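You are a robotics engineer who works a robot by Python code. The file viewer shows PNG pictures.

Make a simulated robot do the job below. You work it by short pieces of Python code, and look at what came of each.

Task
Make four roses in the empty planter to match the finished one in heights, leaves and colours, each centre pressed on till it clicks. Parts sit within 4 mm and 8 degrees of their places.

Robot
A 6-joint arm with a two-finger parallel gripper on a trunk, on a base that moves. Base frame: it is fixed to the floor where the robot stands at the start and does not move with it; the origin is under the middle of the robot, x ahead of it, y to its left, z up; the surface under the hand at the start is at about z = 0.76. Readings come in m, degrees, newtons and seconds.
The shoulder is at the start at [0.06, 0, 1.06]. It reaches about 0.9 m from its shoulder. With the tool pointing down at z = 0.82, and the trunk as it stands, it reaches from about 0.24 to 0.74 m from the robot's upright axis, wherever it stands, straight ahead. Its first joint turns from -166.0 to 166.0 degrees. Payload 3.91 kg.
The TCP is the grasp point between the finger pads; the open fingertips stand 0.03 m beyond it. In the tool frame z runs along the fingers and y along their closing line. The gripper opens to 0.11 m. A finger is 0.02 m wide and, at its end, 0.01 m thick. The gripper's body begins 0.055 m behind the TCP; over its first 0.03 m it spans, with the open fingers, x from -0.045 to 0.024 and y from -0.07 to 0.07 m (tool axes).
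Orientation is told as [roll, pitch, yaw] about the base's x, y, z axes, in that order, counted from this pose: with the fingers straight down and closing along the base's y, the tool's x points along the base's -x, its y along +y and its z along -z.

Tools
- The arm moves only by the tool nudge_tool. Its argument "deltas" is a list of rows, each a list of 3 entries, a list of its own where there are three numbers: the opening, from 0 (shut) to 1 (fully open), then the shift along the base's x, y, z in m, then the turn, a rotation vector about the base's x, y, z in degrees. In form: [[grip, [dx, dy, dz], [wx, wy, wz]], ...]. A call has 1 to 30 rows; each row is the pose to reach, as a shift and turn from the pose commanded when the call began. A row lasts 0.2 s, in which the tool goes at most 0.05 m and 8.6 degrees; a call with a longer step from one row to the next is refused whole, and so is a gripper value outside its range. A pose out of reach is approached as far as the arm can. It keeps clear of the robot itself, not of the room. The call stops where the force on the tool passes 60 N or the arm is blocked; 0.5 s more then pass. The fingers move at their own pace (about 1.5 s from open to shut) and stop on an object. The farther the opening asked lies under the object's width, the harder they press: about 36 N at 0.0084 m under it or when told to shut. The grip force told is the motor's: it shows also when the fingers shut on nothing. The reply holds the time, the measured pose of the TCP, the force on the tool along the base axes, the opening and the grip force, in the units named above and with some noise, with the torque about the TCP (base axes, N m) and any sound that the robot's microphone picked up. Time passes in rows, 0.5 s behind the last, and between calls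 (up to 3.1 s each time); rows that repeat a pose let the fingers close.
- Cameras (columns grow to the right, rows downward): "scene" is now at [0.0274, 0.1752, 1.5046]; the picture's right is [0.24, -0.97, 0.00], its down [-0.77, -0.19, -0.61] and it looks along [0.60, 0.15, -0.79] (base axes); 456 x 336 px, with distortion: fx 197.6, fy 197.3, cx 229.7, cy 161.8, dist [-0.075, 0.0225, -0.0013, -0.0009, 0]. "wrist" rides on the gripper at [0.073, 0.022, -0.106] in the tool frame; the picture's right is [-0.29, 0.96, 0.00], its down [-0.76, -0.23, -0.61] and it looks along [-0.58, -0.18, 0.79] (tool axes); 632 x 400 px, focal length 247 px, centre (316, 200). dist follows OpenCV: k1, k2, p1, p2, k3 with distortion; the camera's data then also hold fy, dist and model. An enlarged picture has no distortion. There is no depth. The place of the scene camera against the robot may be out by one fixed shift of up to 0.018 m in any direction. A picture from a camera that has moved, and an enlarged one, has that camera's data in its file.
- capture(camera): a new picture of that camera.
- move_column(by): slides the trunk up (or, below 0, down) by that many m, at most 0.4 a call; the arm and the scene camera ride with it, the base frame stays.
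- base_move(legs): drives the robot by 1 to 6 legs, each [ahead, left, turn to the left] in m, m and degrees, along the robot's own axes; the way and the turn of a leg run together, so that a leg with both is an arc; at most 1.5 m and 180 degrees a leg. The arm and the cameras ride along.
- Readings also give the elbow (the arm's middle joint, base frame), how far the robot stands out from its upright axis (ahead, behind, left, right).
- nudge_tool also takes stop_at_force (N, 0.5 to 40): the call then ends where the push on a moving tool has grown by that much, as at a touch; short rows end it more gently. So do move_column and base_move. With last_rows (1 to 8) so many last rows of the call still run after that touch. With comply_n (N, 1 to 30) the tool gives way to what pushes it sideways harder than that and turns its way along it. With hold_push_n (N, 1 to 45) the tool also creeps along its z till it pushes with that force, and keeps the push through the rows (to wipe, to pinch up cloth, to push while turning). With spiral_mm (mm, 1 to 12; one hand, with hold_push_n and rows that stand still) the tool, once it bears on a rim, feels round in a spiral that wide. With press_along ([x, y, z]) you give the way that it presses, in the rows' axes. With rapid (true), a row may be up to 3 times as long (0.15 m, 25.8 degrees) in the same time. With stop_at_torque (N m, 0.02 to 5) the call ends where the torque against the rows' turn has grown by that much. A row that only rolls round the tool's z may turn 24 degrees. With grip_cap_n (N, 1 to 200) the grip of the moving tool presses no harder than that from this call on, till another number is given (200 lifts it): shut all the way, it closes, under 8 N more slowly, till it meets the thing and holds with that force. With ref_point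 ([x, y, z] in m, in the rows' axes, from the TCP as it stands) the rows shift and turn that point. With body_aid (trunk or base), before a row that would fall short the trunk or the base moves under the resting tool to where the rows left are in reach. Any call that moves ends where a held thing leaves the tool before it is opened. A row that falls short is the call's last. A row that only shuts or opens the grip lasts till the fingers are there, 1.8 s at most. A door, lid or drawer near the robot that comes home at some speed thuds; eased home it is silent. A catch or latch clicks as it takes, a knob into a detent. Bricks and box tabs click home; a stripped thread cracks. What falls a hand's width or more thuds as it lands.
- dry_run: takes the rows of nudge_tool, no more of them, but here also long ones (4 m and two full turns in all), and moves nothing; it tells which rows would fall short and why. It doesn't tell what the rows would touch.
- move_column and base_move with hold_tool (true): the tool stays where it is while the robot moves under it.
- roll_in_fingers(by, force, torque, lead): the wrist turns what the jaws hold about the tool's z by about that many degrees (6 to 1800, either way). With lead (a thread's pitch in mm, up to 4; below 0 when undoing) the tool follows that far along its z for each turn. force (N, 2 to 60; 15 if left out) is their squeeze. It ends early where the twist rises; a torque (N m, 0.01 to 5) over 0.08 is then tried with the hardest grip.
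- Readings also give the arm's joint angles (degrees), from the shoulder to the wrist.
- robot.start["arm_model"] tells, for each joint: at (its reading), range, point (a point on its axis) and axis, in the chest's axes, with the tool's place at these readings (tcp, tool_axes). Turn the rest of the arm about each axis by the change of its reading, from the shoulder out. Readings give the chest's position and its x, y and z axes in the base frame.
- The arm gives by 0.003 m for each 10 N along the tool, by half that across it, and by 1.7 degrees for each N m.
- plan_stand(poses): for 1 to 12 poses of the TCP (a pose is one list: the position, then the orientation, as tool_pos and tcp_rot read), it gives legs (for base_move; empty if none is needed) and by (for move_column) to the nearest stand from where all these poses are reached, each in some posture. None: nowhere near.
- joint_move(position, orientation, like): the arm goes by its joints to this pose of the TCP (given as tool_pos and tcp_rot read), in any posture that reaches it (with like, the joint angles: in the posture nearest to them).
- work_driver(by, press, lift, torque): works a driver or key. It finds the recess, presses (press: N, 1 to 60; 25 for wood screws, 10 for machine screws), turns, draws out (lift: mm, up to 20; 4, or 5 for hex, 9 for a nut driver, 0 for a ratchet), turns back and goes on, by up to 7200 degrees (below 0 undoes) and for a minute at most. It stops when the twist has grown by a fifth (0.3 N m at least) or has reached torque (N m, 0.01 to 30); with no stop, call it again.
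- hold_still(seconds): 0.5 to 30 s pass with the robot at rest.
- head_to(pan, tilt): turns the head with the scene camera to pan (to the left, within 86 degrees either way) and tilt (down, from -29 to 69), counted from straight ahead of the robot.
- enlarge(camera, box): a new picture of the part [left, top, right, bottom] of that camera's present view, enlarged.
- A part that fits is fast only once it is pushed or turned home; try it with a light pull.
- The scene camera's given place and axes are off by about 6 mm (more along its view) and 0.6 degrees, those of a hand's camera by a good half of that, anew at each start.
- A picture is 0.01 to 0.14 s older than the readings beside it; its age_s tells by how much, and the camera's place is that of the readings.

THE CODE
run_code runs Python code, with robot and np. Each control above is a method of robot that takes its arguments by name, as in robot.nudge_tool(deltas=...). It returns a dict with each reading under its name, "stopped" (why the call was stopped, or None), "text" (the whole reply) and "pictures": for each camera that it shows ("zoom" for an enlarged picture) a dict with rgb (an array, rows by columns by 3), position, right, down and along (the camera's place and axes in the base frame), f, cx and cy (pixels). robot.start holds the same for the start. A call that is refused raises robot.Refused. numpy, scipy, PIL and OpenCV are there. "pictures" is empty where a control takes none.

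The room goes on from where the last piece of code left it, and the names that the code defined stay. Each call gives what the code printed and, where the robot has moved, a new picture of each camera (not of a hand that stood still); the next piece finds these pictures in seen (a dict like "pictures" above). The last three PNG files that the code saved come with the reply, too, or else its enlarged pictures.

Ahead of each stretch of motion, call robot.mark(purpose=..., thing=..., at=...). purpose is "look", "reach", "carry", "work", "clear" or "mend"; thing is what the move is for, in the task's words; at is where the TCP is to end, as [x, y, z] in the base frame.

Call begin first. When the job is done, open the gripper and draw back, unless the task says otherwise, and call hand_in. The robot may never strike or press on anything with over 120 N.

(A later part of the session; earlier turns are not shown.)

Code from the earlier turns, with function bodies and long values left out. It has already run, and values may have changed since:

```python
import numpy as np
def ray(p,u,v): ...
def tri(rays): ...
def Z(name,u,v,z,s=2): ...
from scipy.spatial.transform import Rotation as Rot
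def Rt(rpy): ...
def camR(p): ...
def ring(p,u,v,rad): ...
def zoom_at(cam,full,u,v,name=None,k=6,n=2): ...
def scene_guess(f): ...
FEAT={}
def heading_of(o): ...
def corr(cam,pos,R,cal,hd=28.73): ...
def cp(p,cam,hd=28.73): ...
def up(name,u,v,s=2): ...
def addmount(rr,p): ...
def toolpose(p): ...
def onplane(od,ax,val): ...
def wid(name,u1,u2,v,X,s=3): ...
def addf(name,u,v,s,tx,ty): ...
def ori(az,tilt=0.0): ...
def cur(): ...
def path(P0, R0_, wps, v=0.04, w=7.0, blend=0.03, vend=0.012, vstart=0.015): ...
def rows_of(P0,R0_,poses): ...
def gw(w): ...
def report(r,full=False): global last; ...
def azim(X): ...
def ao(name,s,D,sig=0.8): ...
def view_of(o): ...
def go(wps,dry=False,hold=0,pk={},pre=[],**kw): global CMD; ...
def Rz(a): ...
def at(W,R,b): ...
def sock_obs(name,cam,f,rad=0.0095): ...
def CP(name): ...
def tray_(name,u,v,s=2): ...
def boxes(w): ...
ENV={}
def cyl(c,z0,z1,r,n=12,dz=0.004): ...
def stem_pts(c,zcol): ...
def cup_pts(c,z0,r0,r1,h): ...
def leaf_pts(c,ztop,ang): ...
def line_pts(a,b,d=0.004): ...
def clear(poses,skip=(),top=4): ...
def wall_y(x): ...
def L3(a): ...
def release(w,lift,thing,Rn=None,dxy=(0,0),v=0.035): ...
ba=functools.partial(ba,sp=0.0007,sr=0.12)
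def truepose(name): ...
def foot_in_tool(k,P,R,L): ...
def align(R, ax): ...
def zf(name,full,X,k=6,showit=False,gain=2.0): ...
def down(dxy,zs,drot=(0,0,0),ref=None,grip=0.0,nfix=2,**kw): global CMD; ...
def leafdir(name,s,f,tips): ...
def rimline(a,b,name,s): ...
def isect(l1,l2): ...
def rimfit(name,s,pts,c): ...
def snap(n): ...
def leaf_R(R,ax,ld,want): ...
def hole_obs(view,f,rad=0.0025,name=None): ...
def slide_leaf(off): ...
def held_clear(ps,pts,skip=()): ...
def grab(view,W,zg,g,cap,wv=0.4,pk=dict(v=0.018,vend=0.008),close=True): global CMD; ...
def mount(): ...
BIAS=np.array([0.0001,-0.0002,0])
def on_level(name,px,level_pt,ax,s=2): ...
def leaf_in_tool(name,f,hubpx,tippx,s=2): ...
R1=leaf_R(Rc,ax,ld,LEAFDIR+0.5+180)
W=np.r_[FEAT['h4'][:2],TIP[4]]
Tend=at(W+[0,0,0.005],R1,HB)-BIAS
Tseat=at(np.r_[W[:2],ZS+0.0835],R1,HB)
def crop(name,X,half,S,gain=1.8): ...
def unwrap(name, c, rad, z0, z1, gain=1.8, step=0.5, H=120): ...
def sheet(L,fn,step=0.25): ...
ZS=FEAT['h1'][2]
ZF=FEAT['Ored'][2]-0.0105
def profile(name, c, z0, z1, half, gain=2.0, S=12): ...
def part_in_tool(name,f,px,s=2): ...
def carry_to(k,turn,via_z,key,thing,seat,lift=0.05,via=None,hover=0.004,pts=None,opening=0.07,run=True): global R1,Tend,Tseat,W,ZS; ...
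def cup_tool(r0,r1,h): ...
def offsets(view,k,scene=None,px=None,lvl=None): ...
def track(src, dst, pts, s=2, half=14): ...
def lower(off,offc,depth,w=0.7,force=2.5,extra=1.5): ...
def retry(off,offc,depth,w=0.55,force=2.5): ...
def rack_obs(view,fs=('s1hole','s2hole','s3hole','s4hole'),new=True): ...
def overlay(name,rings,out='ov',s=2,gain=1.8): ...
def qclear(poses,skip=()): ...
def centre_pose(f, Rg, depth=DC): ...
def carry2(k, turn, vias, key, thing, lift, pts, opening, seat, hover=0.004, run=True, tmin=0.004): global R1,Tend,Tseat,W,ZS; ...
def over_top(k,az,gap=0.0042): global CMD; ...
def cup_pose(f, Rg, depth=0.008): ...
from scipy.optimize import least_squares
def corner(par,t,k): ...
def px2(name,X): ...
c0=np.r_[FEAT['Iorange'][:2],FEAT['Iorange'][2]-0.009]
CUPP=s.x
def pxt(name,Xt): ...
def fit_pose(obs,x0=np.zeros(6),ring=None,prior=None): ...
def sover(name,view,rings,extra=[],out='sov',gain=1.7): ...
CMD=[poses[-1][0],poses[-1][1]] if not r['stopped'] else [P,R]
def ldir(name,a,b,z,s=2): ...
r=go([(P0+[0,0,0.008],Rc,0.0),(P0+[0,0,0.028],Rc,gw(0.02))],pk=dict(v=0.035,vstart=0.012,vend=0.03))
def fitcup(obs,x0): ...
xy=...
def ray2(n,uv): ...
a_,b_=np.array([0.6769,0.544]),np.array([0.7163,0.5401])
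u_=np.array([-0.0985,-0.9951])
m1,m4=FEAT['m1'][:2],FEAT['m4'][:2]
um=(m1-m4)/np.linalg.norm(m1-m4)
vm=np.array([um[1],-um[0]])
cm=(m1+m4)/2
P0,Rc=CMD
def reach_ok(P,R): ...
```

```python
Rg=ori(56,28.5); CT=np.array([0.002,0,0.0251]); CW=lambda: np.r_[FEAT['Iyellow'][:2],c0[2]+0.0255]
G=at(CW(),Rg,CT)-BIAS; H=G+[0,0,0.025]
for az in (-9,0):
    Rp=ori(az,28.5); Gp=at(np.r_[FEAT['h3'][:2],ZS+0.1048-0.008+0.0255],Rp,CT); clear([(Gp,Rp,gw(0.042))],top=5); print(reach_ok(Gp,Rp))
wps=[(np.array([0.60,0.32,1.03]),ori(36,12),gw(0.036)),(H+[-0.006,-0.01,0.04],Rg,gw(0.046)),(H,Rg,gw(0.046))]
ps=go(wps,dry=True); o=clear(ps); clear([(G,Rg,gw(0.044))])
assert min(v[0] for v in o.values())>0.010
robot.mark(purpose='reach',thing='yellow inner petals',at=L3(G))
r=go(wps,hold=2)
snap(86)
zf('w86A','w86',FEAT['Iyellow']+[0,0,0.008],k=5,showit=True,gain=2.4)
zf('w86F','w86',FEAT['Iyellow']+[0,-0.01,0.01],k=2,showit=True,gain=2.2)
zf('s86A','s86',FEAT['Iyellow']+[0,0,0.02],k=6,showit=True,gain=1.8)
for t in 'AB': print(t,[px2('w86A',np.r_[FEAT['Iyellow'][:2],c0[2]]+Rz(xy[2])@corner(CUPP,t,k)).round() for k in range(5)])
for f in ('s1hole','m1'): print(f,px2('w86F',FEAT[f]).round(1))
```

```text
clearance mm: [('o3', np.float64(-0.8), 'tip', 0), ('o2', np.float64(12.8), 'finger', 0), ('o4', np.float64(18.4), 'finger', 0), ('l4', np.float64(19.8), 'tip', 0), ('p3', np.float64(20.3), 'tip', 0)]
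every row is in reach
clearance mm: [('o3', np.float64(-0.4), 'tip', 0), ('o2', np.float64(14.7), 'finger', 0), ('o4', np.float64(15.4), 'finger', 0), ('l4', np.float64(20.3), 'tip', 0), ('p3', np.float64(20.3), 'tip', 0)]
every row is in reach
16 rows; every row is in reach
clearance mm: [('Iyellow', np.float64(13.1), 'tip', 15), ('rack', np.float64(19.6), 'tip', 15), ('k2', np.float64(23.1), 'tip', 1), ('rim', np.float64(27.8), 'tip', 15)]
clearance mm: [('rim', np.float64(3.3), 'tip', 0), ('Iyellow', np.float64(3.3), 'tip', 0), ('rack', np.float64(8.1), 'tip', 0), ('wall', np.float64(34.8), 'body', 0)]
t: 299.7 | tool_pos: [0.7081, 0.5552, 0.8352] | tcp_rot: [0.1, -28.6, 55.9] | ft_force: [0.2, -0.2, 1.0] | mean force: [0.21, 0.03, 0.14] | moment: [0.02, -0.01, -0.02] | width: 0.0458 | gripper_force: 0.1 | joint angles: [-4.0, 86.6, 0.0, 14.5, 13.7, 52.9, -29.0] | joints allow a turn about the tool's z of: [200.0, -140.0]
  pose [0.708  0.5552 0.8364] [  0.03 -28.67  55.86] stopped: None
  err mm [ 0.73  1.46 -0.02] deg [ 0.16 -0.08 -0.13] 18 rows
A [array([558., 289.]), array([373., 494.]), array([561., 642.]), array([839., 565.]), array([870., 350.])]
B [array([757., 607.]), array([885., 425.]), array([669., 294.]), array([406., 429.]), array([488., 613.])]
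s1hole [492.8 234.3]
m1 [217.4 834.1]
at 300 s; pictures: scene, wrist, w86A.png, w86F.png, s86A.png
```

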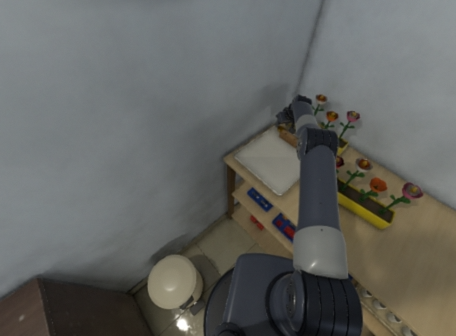

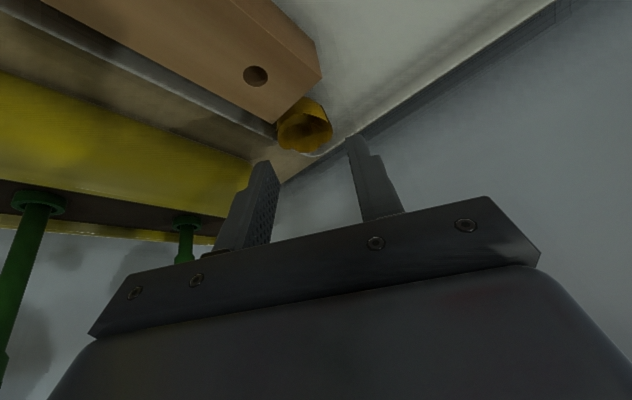

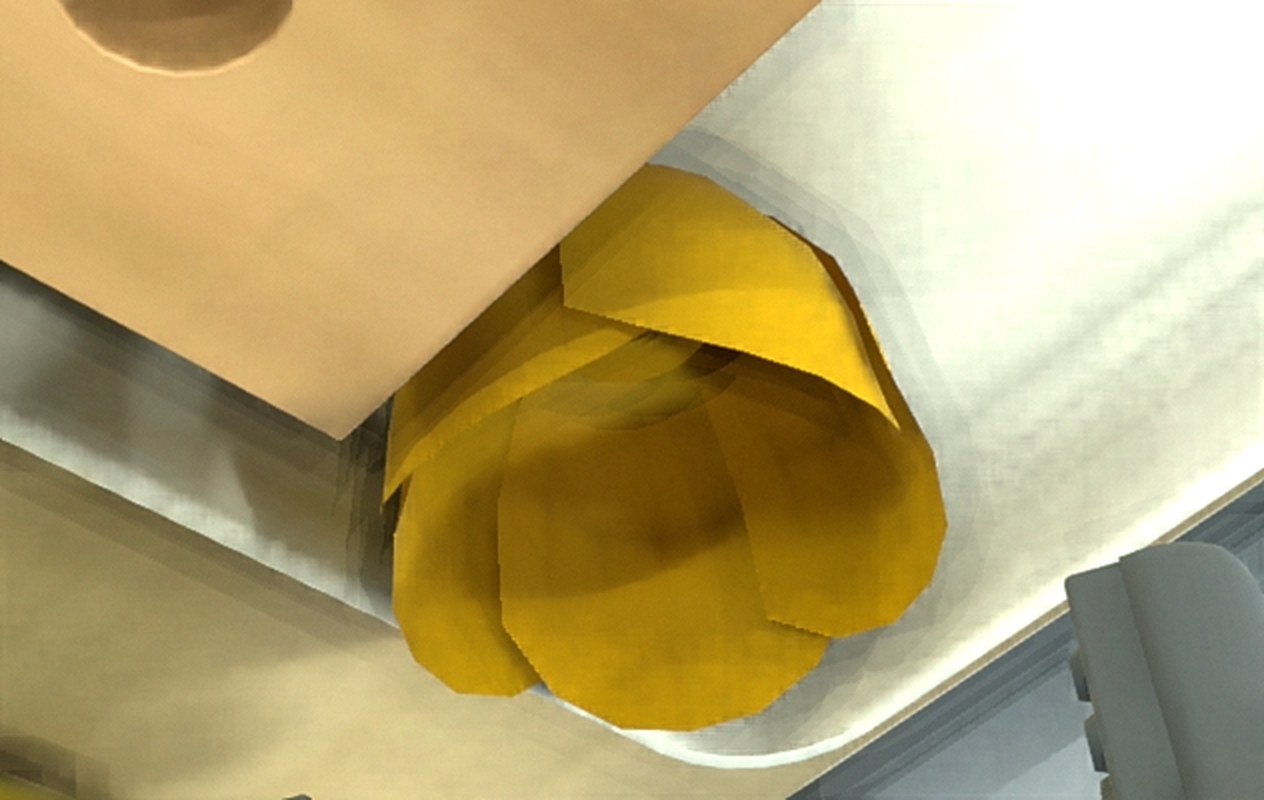

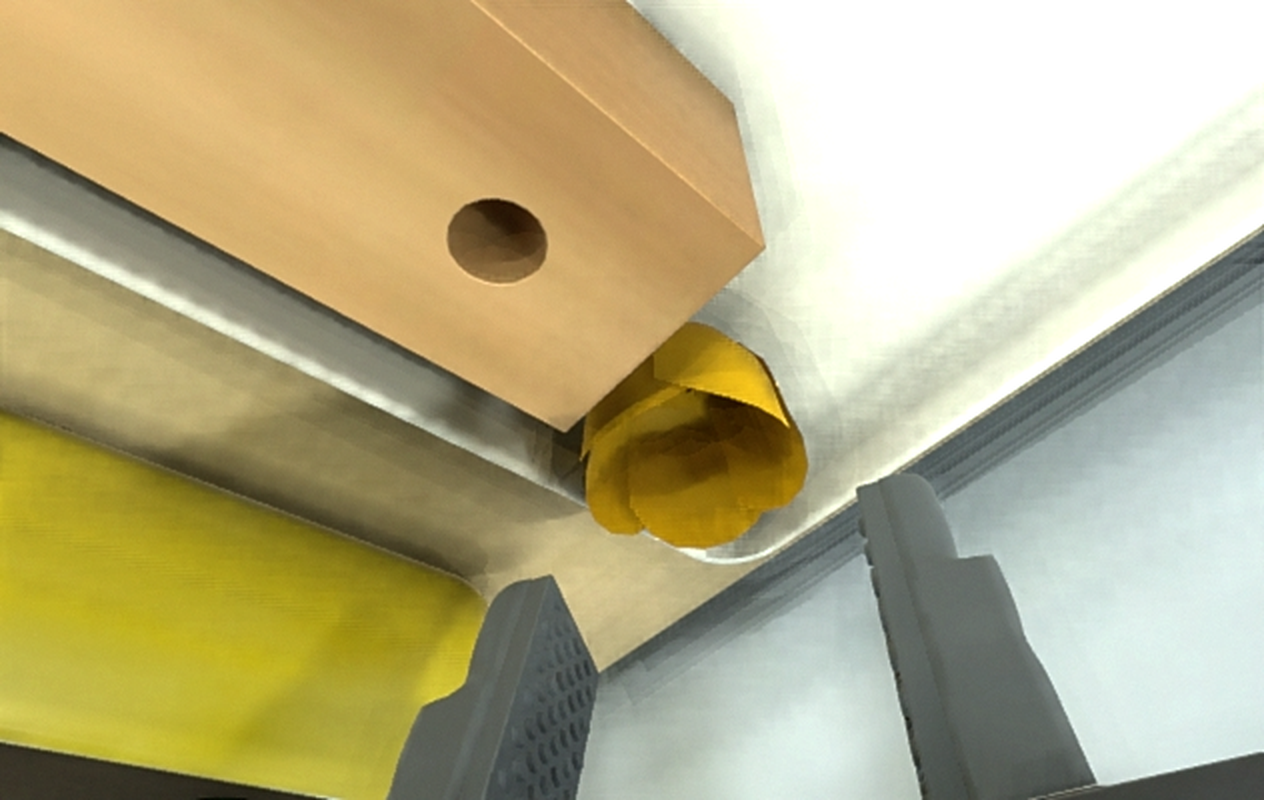

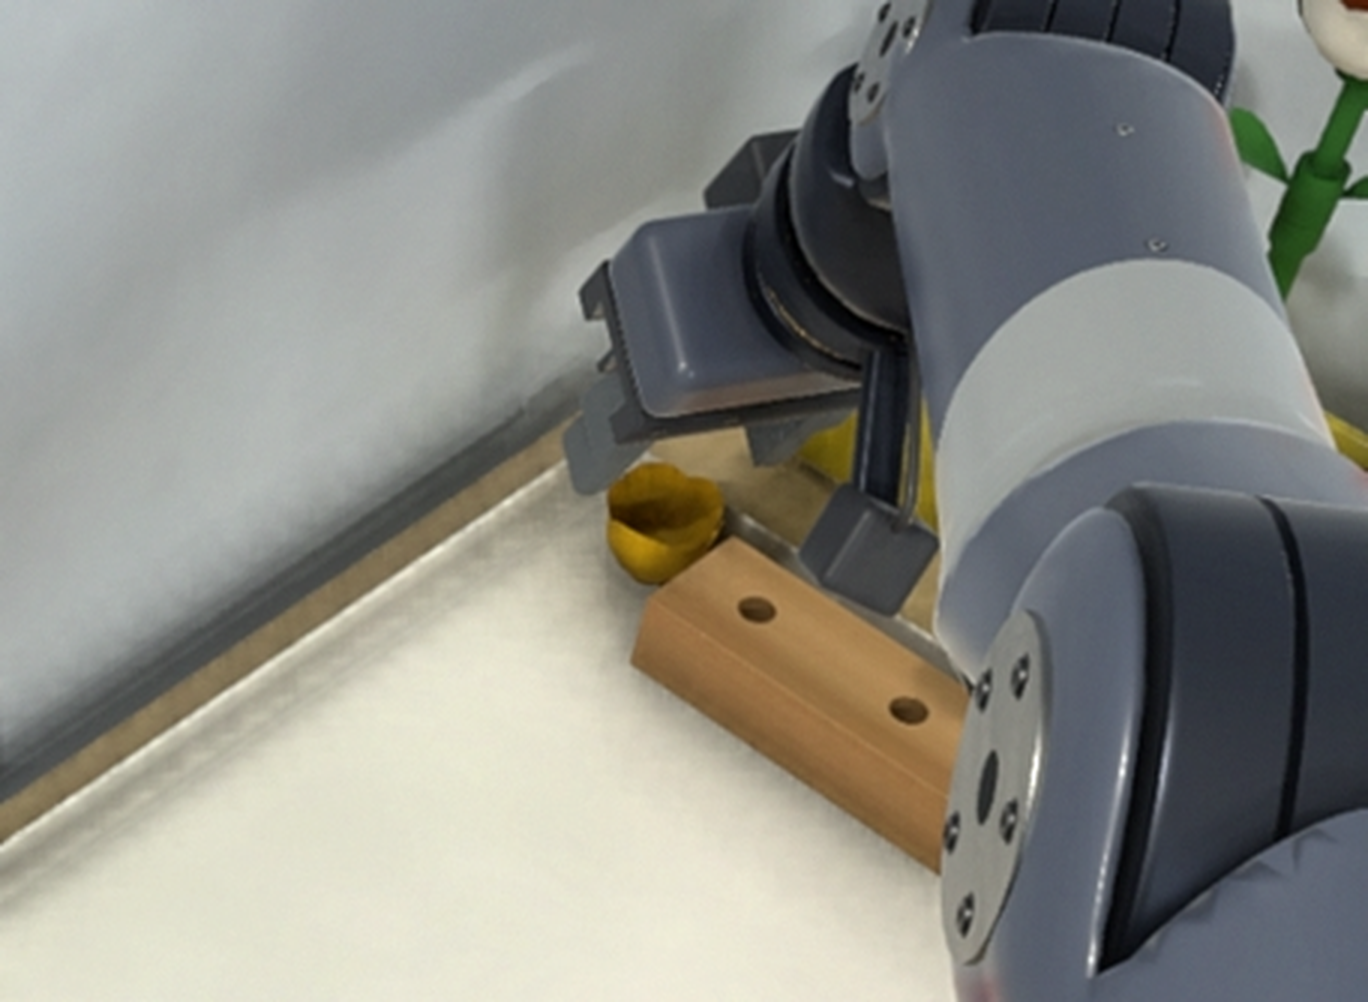

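```python
FEAT['rkN']=np.array([0.6769,0.544,0.791]); FEAT['rkF']=np.array([0.7163,0.5401,0.791])
ao('w86F',2,{'s1hole':(497,241),'rkN':(764,247),'rkF':(567,432)},0.7)
ao('w80C',2,{'rkN':(650,217),'rkF':(333,318)},1.5); ao('w81C',2,{'rkN':(395,272),'rkF':(137,348)},1.5); ao('w54E',2,{'rkN':(648,187),'rkF':(474,492)},1.2)
zf('w86G','w86',FEAT['m1'],k=5,showit=True,gain=2.6); zf('w86H','w86',FEAT['m2'],k=5,showit=True,gain=2.6)
ba(verbose=False)
print(FEAT['rkN'],FEAT['rkF'],px2('w86G',FEAT['m1']),px2('w86H',FEAT['m2']))
print('true-cmd',(truepose('w86')[0]-CMD[0])*1e3)
xy=fitcup([('w86A','A',(565,307)),('w86A','A',(384,504)),('w86A','B',(768,619)),('w86A','B',(503,628))],FEAT['Iyellow'])
```

```text
[0.6765 0.5439 0.7909] [0.7159 0.5401 0.7912] [640.7127 414.4484] [383.6003 412.8529]
true-cmd [ 0.9773  0.9121 -0.7318]
[0.7134 0.5622 9.6511] [ 1.2 -2.3  0.6  5.2  0.6 -0.9 -2.6 -1.8]
at 300 s; pictures: w86G.png, w86H.png
```

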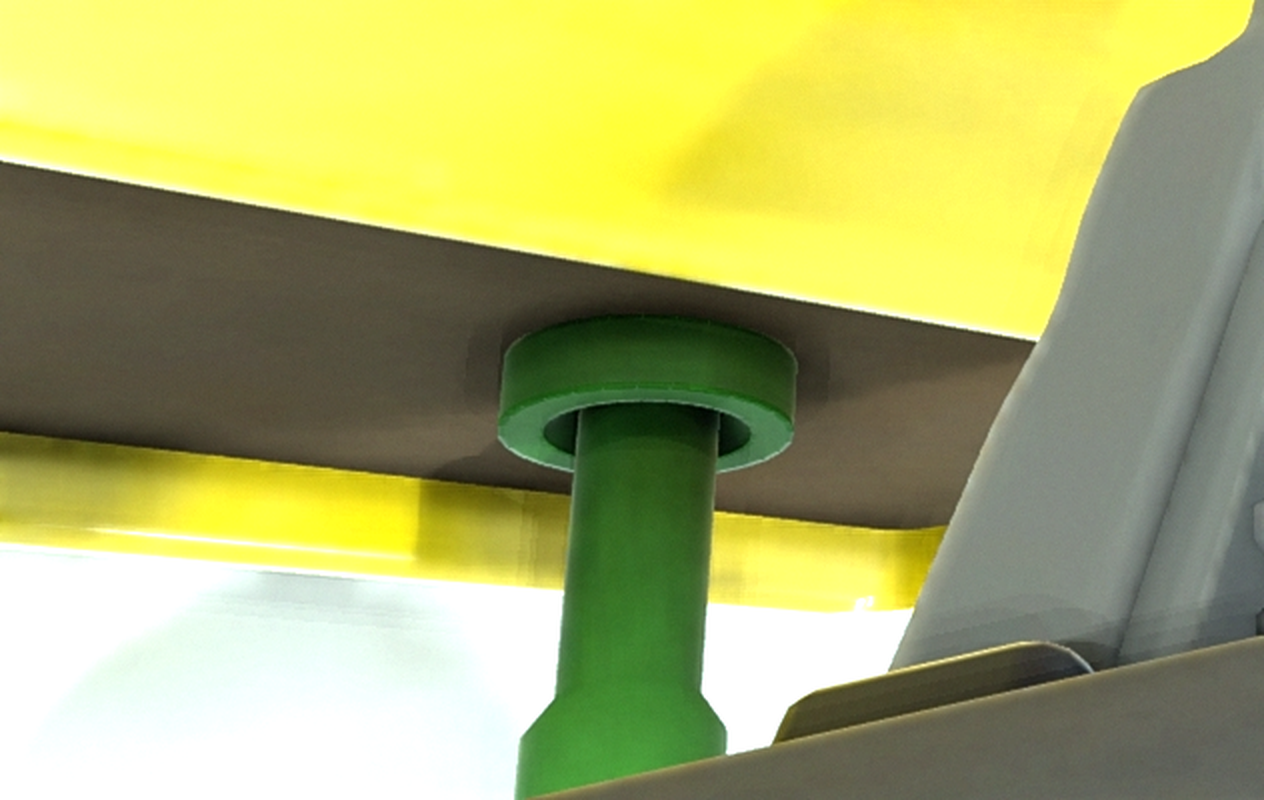

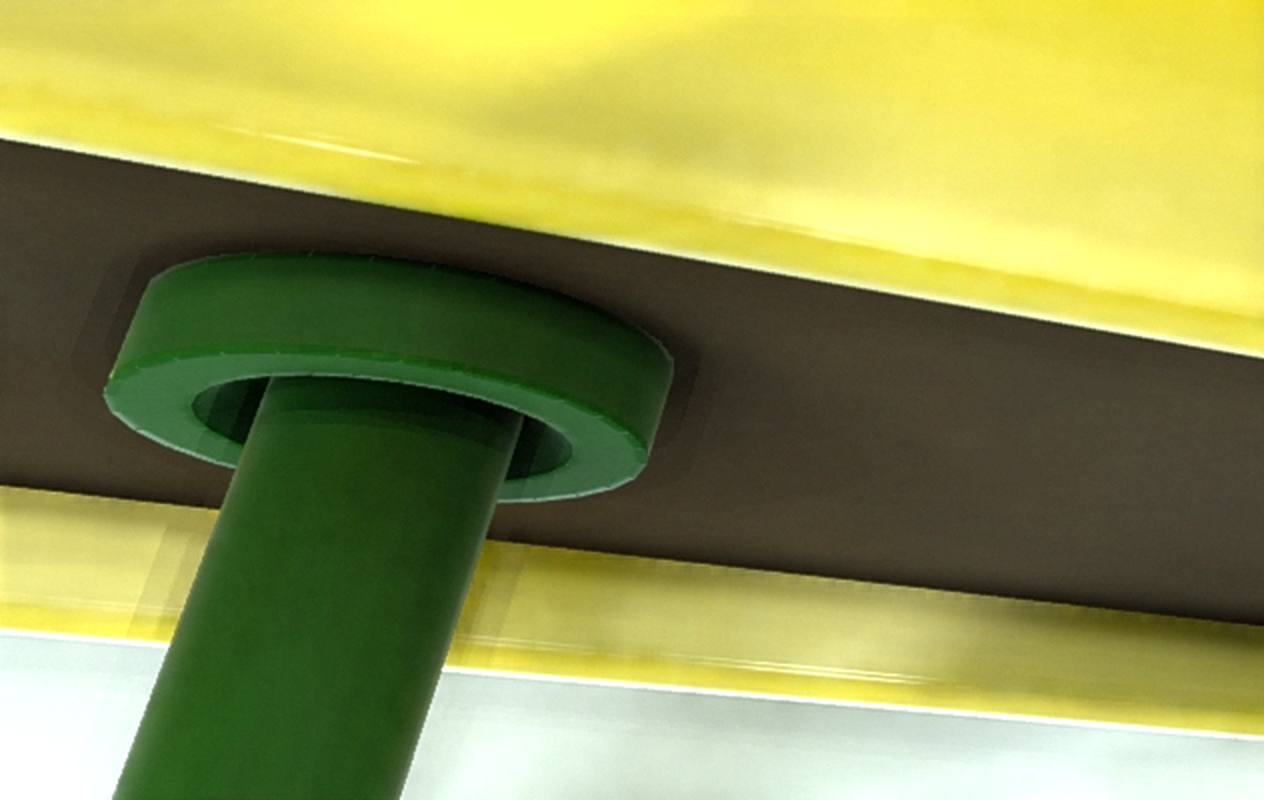

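```python
ao('w86G',2,{'m1':(647,432)},2.0); ao('w86H',2,{'m2':(383,431)},3.0); ba(verbose=False)
xy=fitcup([('w86A','A',(565,307)),('w86A','A',(384,504)),('w86A','B',(768,619)),('w86A','B',(503,628))],FEAT['Iyellow'])
YC=np.r_[xy[:2],c0[2]]; ENV['Iyellow']=cup_pts(xy[:2],ZF,0.006,0.018,0.030)
Pt,Rt_=truepose('w86'); P0,Rc=CMD; print('true-cmd',(Pt-P0)*1e3)
Wg=YC+[0,0,0.0255]-Rt_@np.array([CT[0],0,0])
print(robot.dry_run(deltas=rows_of(P0,Rc,[(at(Wg,Rt_,[0,0,CT[2]])+[0.002,0.002,0],Rc,0.4)]))['text'])
r=grab('w86',Wg,CT[2],gw(0.044),18,wv=0.5,pk=dict(v=0.014,vend=0.006))
snap(87)
zf('w87A','w87',YC+[0,0,0.016],k=5,showit=True,gain=2.4)
zf('w87F','w87',YC+[0,-0.01,0.02],k=2,showit=True,gain=2.2)
zf('s87A','s87',FEAT['Iyellow']+[0,0,0.02],k=6,showit=True,gain=1.8)
for t in 'AB': print(t,[px2('w87A',YC+Rz(xy[2])@corner(CUPP,t,k)).round() for k in range(5)])
for f in ('s1hole','rkN','rkF'): print(f,px2('w87F',FEAT[f]).round(1))
```

```text
[0.7131 0.5619 9.513 ] [ 1.5 -3.7 -0.3  5.5  1.6 -0.1 -2.9 -0.7]
true-cmd [ 1.3395  0.991  -1.2682]
every row is in reach
true-cmd [ 1.3395  0.991  -1.2682] shift [ -0.608   -0.7762 -24.3831]
clearance mm: [('Iyellow', np.float64(3.2), 'tip', 1), ('rim', np.float64(4.1), 'tip', 2), ('rack', np.float64(7.7), 'tip', 2), ('wall', np.float64(35.6), 'body', 0)]
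t: 302.2 | tool_pos: [0.7056, 0.5535, 0.8117] | tcp_rot: [-0.1, -28.4, 55.9] | ft_force: [-0.1, 0.0, 0.8] | mean force: [0.14, 0.19, 0.23] | moment: [0.02, -0.01, -0.02] | width: 0.0353 | gripper_force: 17.8 | joint angles: [-4.0, 89.1, 0.0, 13.5, 13.8, 51.7, -29.3] | joints allow a turn about the tool's z of: [200.0, -140.0]
  pose [0.7071 0.5543 0.8124] [  0.06 -28.39  55.84] stopped: None
  err [0.4714 1.2993 0.3888]
A [array([556., 338.]), array([358., 526.]), array([555., 649.]), array([848., 573.]), array([886., 381.])]
B [array([761., 613.]), array([900., 449.]), array([674., 339.]), array([394., 468.]), array([479., 627.])]
s1hole [490.6 263.7]
rkN [774.7 261.6]
rkF [559.3 432. ]
at 302 s; pictures: scene, wrist, w87A.png, w87F.png, s87A.png
```

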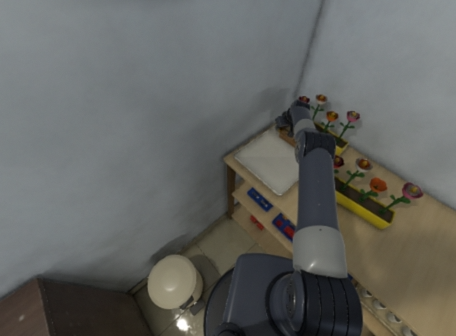

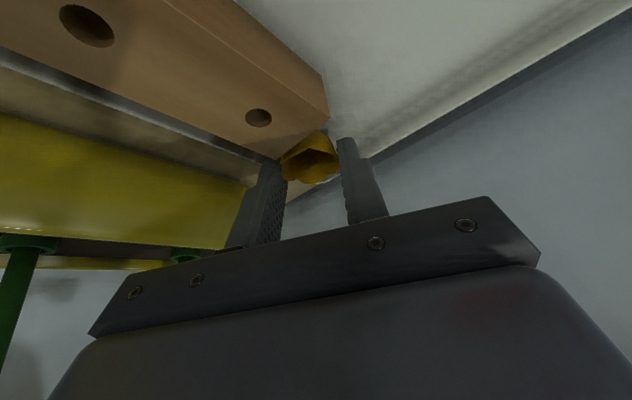

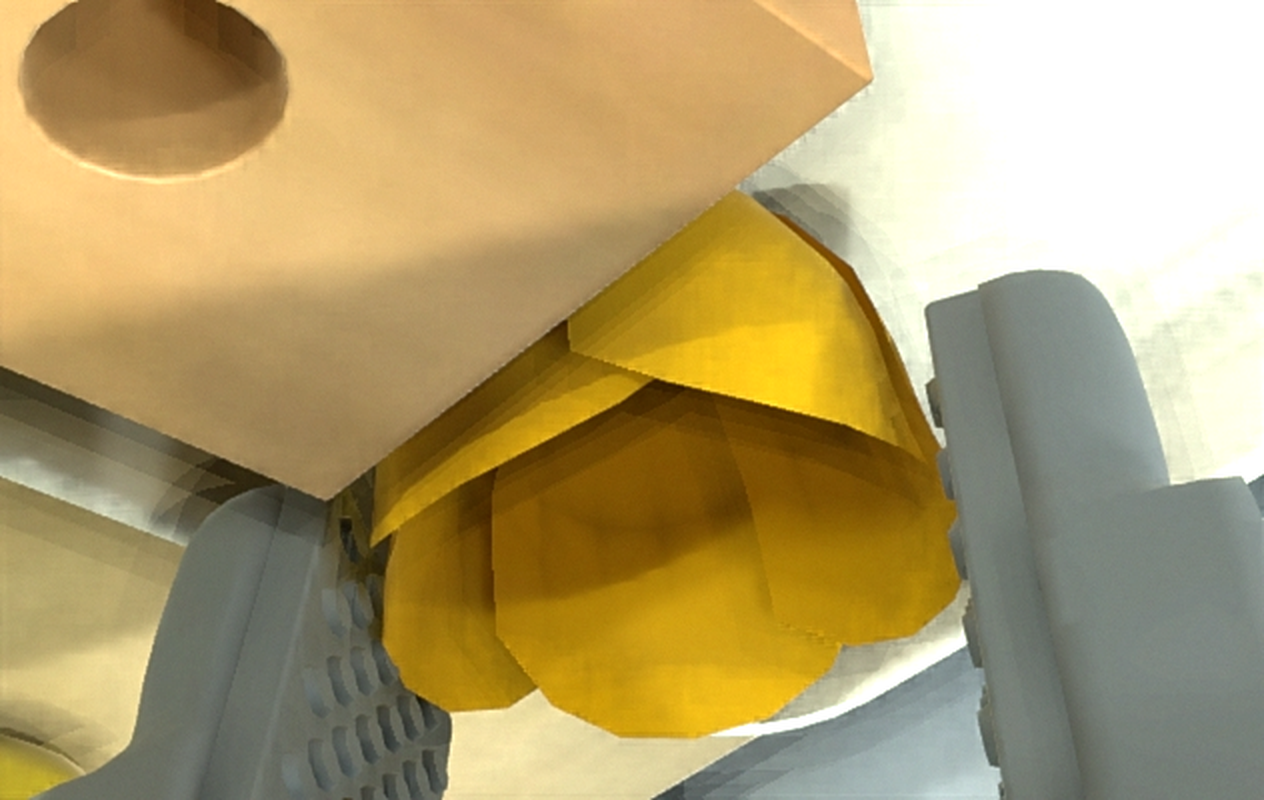

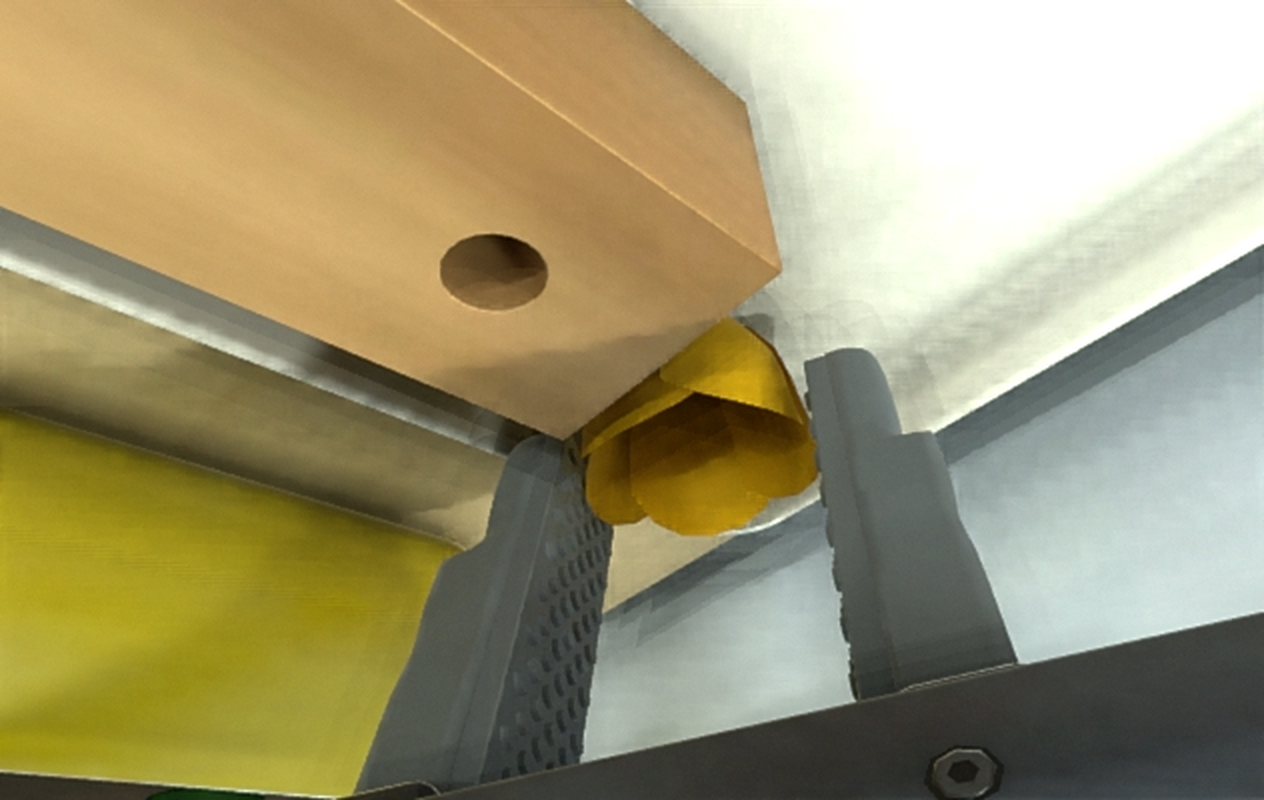

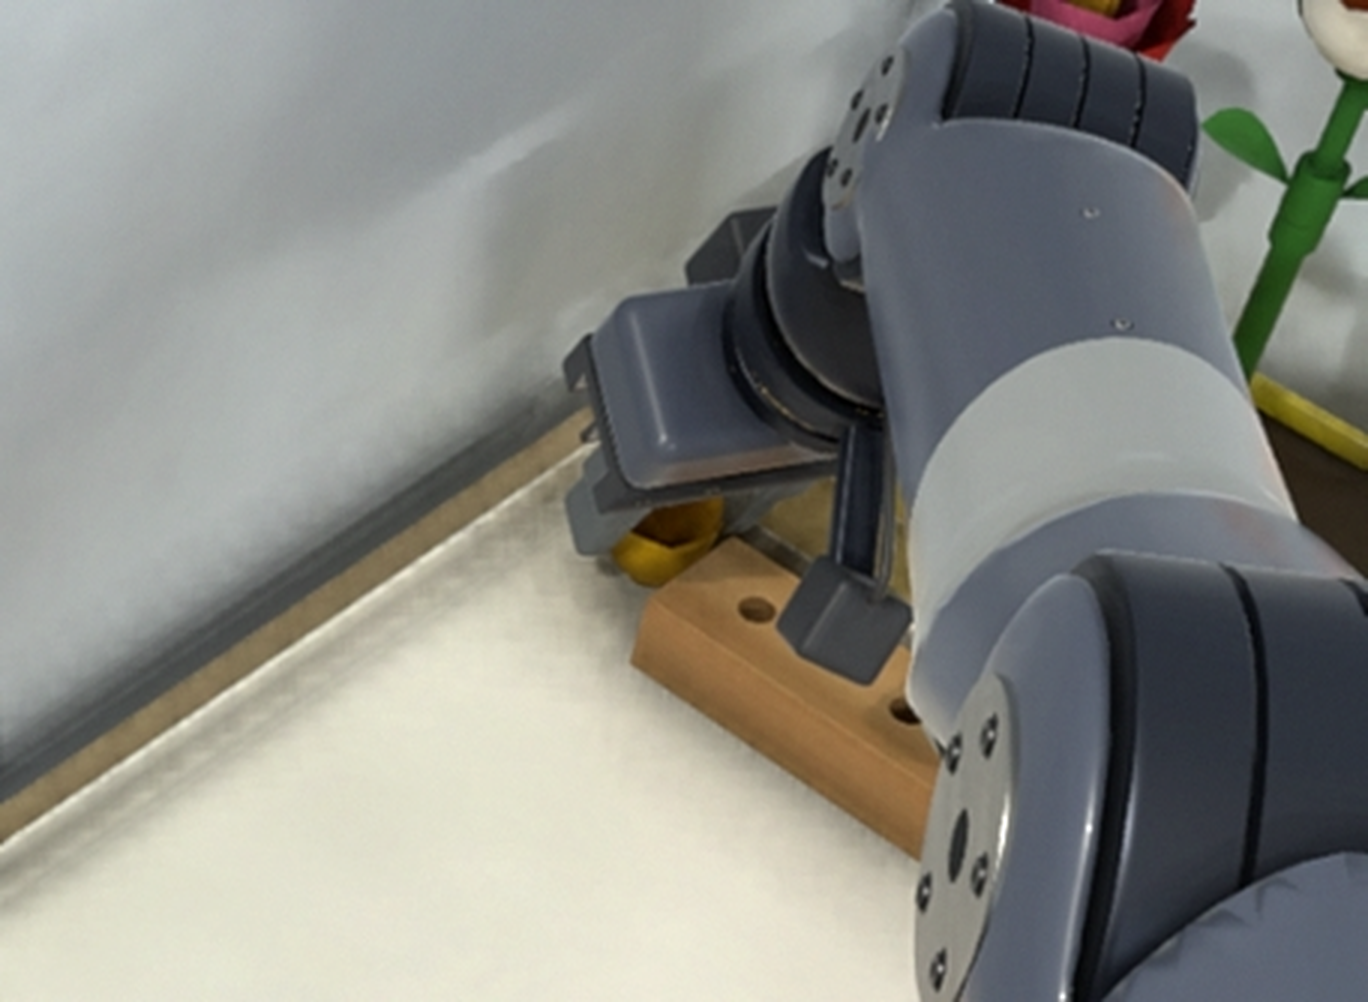

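```python
ao('w87A',2,{'s1hole':(154,78),'rkN':(872,79),'rkF':(329,500)},1.5)
zf('w87G','w87',FEAT['m2'],k=4,showit=True,gain=2.6); zf('w87H','w87',FEAT['s2hole'],k=4,showit=True,gain=2.4)
ba(verbose=False)
print(px2('w87G',FEAT['m2']),px2('w87H',FEAT['s2hole']))
xy2=fitcup([('w87A','A',(570,350)),('w87A','A',(371,547)),('w87A','B',(777,624)),('w87A','B',(497,638))],YC)
```

```text
[202.2791 418.7657] [637.2308 201.4566]
[ 0.7127  0.562  10.3242] [-1.9  2.5  2.1 -6.2  1.8  0.6 -1.8  2.9]
at 302 s; pictures: w87G.png, w87H.png
```

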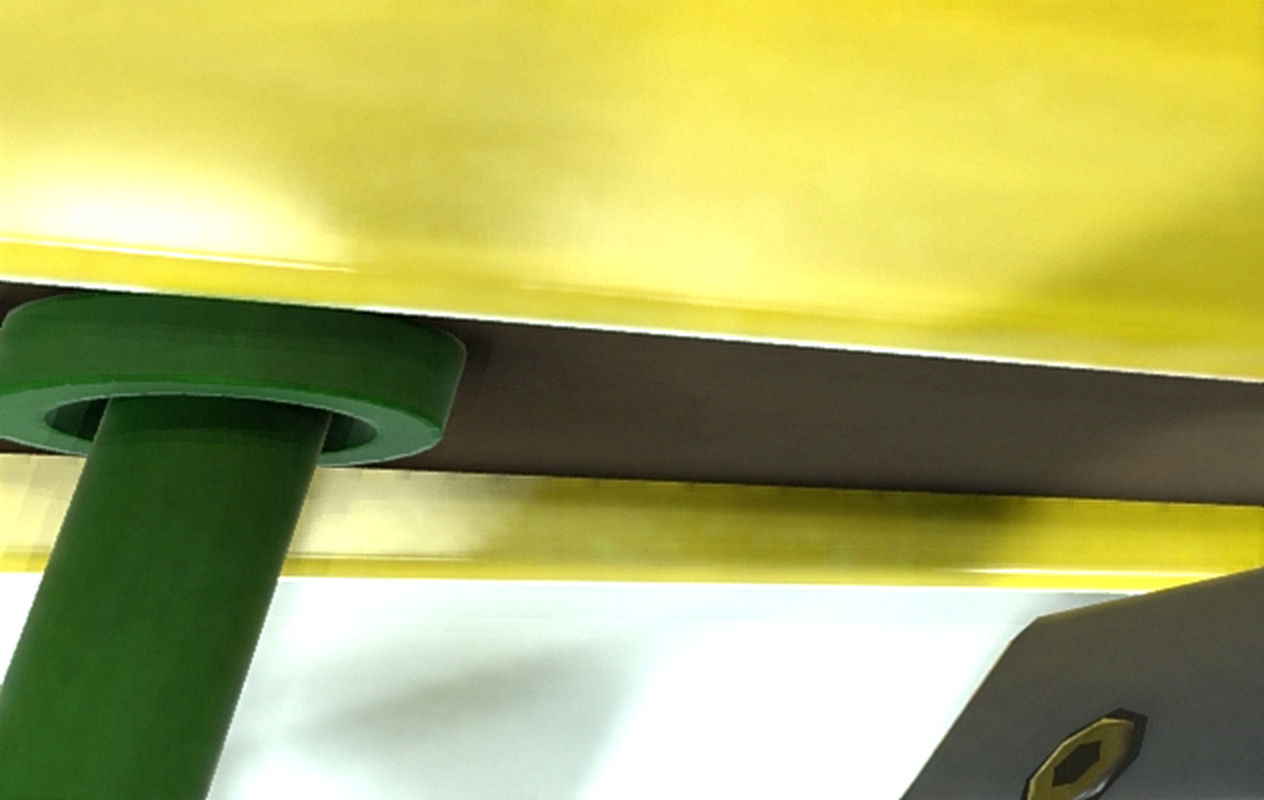

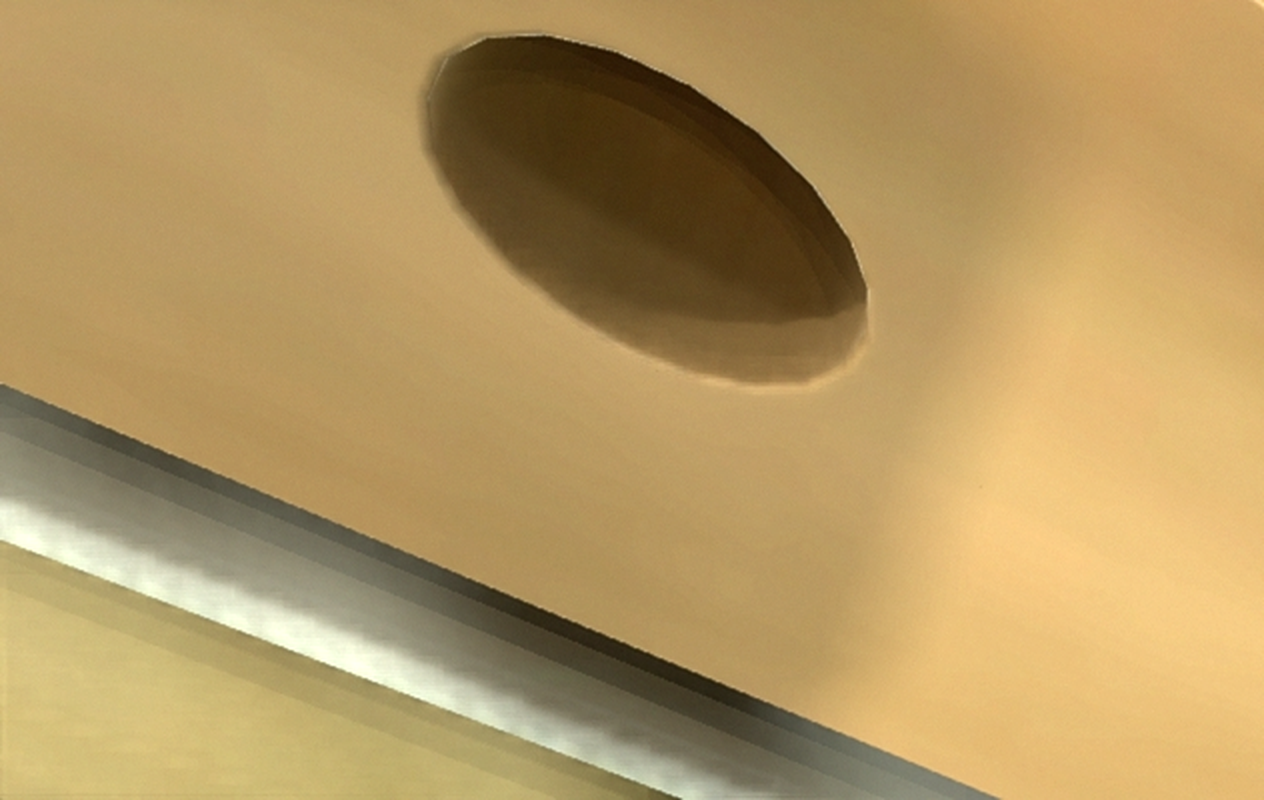

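```python
ao('w87G',2,{'m2':(211,427)},3.0); ao('w87H',2,{'s2hole':(648,212)},3.0); ba(verbose=False)
xy=fitcup([('w86A','A',(565,307)),('w86A','A',(384,504)),('w86A','B',(768,619)),('w86A','B',(503,628))],YC); YC=np.r_[xy[:2],c0[2]]
MY=np.array([Z('w86A',*uv,YC[2]+h,2)-YC for uv,h in (((565,307),CUPP[1]),((384,504),CUPP[1]),((768,619),CUPP[4]),((503,628),CUPP[4]))])
P,R=truepose('w87'); ty0=R.T@(YC-P); Ry0=R.T
def fit_yellow(name,pts,ring=None,sp=0.0004):
    def f(x):
        Rr=Rot.from_rotvec(x[:3]).as_matrix()@Ry0; t=ty0+x[3:]
        e=[(pxt(name,t+MY@Rr.T)-pts).ravel(), (t+Rr[:,2]*0.025-ty0-Ry0[:,2]*0.025)/sp*1.5]
        if ring:
            a=np.linspace(0,2*np.pi,720); q=pxt(name,t+np.c_[0.0059*np.cos(a),0.0059*np.sin(a),0*a]@Rr.T)
            e.append([np.min(np.linalg.norm(q-p,axis=1)) for p in ring])
        return np.concatenate(e)
    s=least_squares(f,np.zeros(6),x_scale=[.02]*3+[1e-3]*3); print('turn',np.degrees(s.x[:3]).round(1),'shift',(s.x[3:]*1e3).round(2),'res',f(s.x).round(1))
    return (Rot.from_rotvec(s.x[:3]).as_matrix()@Ry0)[:,2], ty0+s.x[3:]
ax,HB=fit_yellow('w87A',[(570,350),(371,547),(777,624),(497,638)]); hub=HB+ax*0.009; HELDW=0.0355
print(ax,HB*1e3,'contact',(HB+ax*0.0255)*1e3)
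ENV['l3']=ENV['l3']
def carry_y(run):
    global Tend,Tseat,R1,W
    W=np.r_[np.mean([FEAT[f][:2] for f in ('h3','p3sh','p3tip')],0),ZS+0.1048]
    P0,Rc=CMD; R1=align(Rz(-62)@Rc,ax); Tend=at(W+[0,0,0.004],R1,HB)-BIAS; Tseat=at(W-[0,0,0.008],R1,HB)
    ENV.pop('Iyellow',None)
    wps=[(P0+[0,0.001,0.045],Rc,0),(np.array([0.60,0.40,0.98]),Rz(-15)@Rc,0),(np.array([0.485,0.22,1.06]),Rz(-42)@Rc,0),(np.array([0.485,0.09,1.04]),R1,0),(Tend+[-0.012,0,0.035],R1,0),(Tend,R1,0)]
    ps=go(wps,dry=True); o=clear(ps,top=6); clear([(Tseat,R1,gw(0.041))]); o2=held_clear(ps[1:],cup_tool(0.006,0.0178,0.030))
    if not run: return ps
    robot.mark(purpose='carry',thing='yellow inner petals',at=L3(Tseat)); return go(wps,hold=2)
ps=carry_y(False); print(Tend); print(np.array([p[0] for p in ps]).round(3))
```

```text
[ 0.7132  0.5621 81.5391] [ 1.4 -3.   0.2  5.5  1.  -0.6 -2.7 -1.2]
turn [ 1.6  0.2 -1.2] shift [ 0.51 -0.47 -0.25] res [-1.4  2.8  2.6 -6.5 -1.8 -2.9  0.3  6.9  1.7  1.5 -0.8]
[-0.4764  0.0366 -0.8784] [14.557  -0.7806 47.2055] contact [ 2.4077  0.1524 24.8051]
21 rows; every row is in reach
clearance mm: [('o3', np.float64(9.8), 'tip', 20), ('rack', np.float64(12.6), 'tip', 0), ('o4', np.float64(16.7), 'finger', 19), ('o2', np.float64(17.8), 'finger', 19), ('rim', np.float64(20.5), 'tip', 0), ('p3', np.float64(24.4), 'tip', 20)]
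clearance mm: [('o3', np.float64(-1.3), 'tip', 0), ('o2', np.float64(15.7), 'finger', 0), ('o4', np.float64(16.2), 'finger', 0), ('p3', np.float64(19.2), 'tip', 0)]
held part clearance mm: [('p3', 3.2), ('o3', 16.7), ('rack', 19.8), ('o2', 33.0)]
[0.5544 0.0777 0.974 ]
[[0.707 0.553 0.828]
 [0.705 0.551 0.856]
 [0.688 0.527 0.879]
 [0.669 0.5   0.9  ]
 [0.65  0.473 0.922]
 [0.632 0.446 0.944]
 [0.613 0.419 0.965]
 [0.594 0.39  0.984]
 [0.574 0.359 0.998]
 [0.554 0.328 1.012]
 [0.534 0.297 1.026]
 [0.514 0.266 1.04 ]
 [0.494 0.235 1.053]
 [0.485 0.198 1.057]
 [0.485 0.159 1.051]
 [0.485 0.12  1.045]
 [0.496 0.088 1.034]
 [0.526 0.081 1.018]
 [0.545 0.078 1.   ]
 [0.551 0.078 0.983]
 [0.554 0.078 0.974]]
at 302 s; pictures: scene, wrist
```

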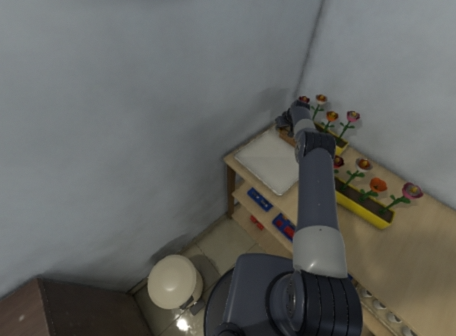

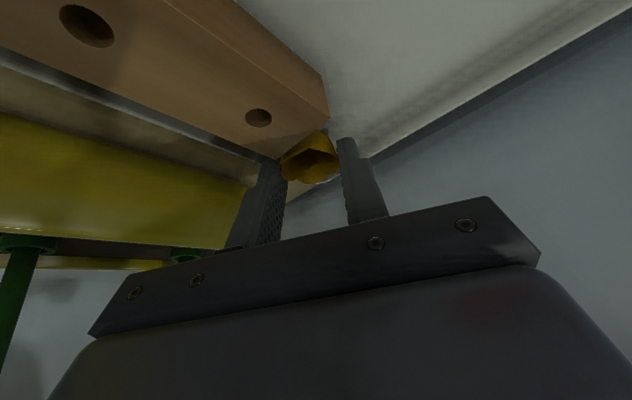

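```python
P0,Rc=CMD
wps=[(P0+[0,0.001,0.06],Rc,0),(np.array([0.515,0.21,1.055]),Rz(-44)@Rc,0),(np.array([0.513,0.085,1.04]),R1,0),(Tend+[-0.008,0,0.03],R1,0),(Tend,R1,0)]
ps=go(wps,dry=True); o=clear(ps,top=7); o2=held_clear(ps[1:],cup_tool(0.006,0.0178,0.030))
assert min(v[0] for k,v in o.items() if k not in('o3','rack'))>0.015 and min(v for k,v in o2.items() if k!='p3')>0.014
robot.mark(purpose='carry',thing='yellow inner petals',at=L3(Tseat)); r=go(wps,hold=2)
snap(88)
zf('w88A','w88',FEAT['p3tip']+[0,0,0.012],k=5,showit=False); overlay('w88A',[(HB,0.0059)],gain=2.4)
zf('w88F','w88',FEAT['h3']+[0,0,0.03],k=2,showit=True,gain=2.2)
zf('s88A','s88',FEAT['p3tip'],k=6,showit=True,gain=1.8)
for f in ['h1','h2','h3','h4']: print(f,px2('w88F',FEAT[f]).round(1))
print(pxt('w88A',ty0+MY@Ry0.T).round())
```

```text
20 rows; every row is in reach
clearance mm: [('o3', np.float64(9.8), 'tip', 19), ('rack', np.float64(12.6), 'tip', 0), ('o4', np.float64(16.6), 'finger', 18), ('o2', np.float64(17.8), 'finger', 18), ('rim', np.float64(20.7), 'tip', 0), ('p3', np.float64(24.4), 'tip', 19), ('i4', np.float64(28.7), 'finger', 18)]
held part clearance mm: [('p3', 3.2), ('o3', 16.7), ('o2', 17.5), ('rack', 22.5)]
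t: 307.3 | tool_pos: [0.5543, 0.0748, 0.9745] | tcp_rot: [2.3, -28.4, -7.4] | ft_force: [-0.8, -0.9, -0.1] | mean force: [-0.15, 0.19, -0.04] | moment: [0.01, 0.02, -0.01] | width: 0.0353 | gripper_force: 17.7 | joint angles: [32.0, 28.3, 0.0, 101.9, 1.3, 21.2, 2.2] | joints allow a turn about the tool's z of: [170.0, -170.0]
  pose [0.5555 0.075  0.9729] [  2.3  -28.36  -7.24] stopped: None
  err mm [ 1.06 -2.75 -1.07] deg [-0.06  0.1  -0.14] 22 rows
h1 [1484.9 -391.7]
h2 [ 995.4 -109.3]
h3 [612.4 111.3]
h4 [304.4 288.6]
[[546. 479.]
 [350. 657.]
 [751. 749.]
 [473. 764.]]
at 307 s; pictures: scene, wrist, ov.png, w88F.png, s88A.png
```

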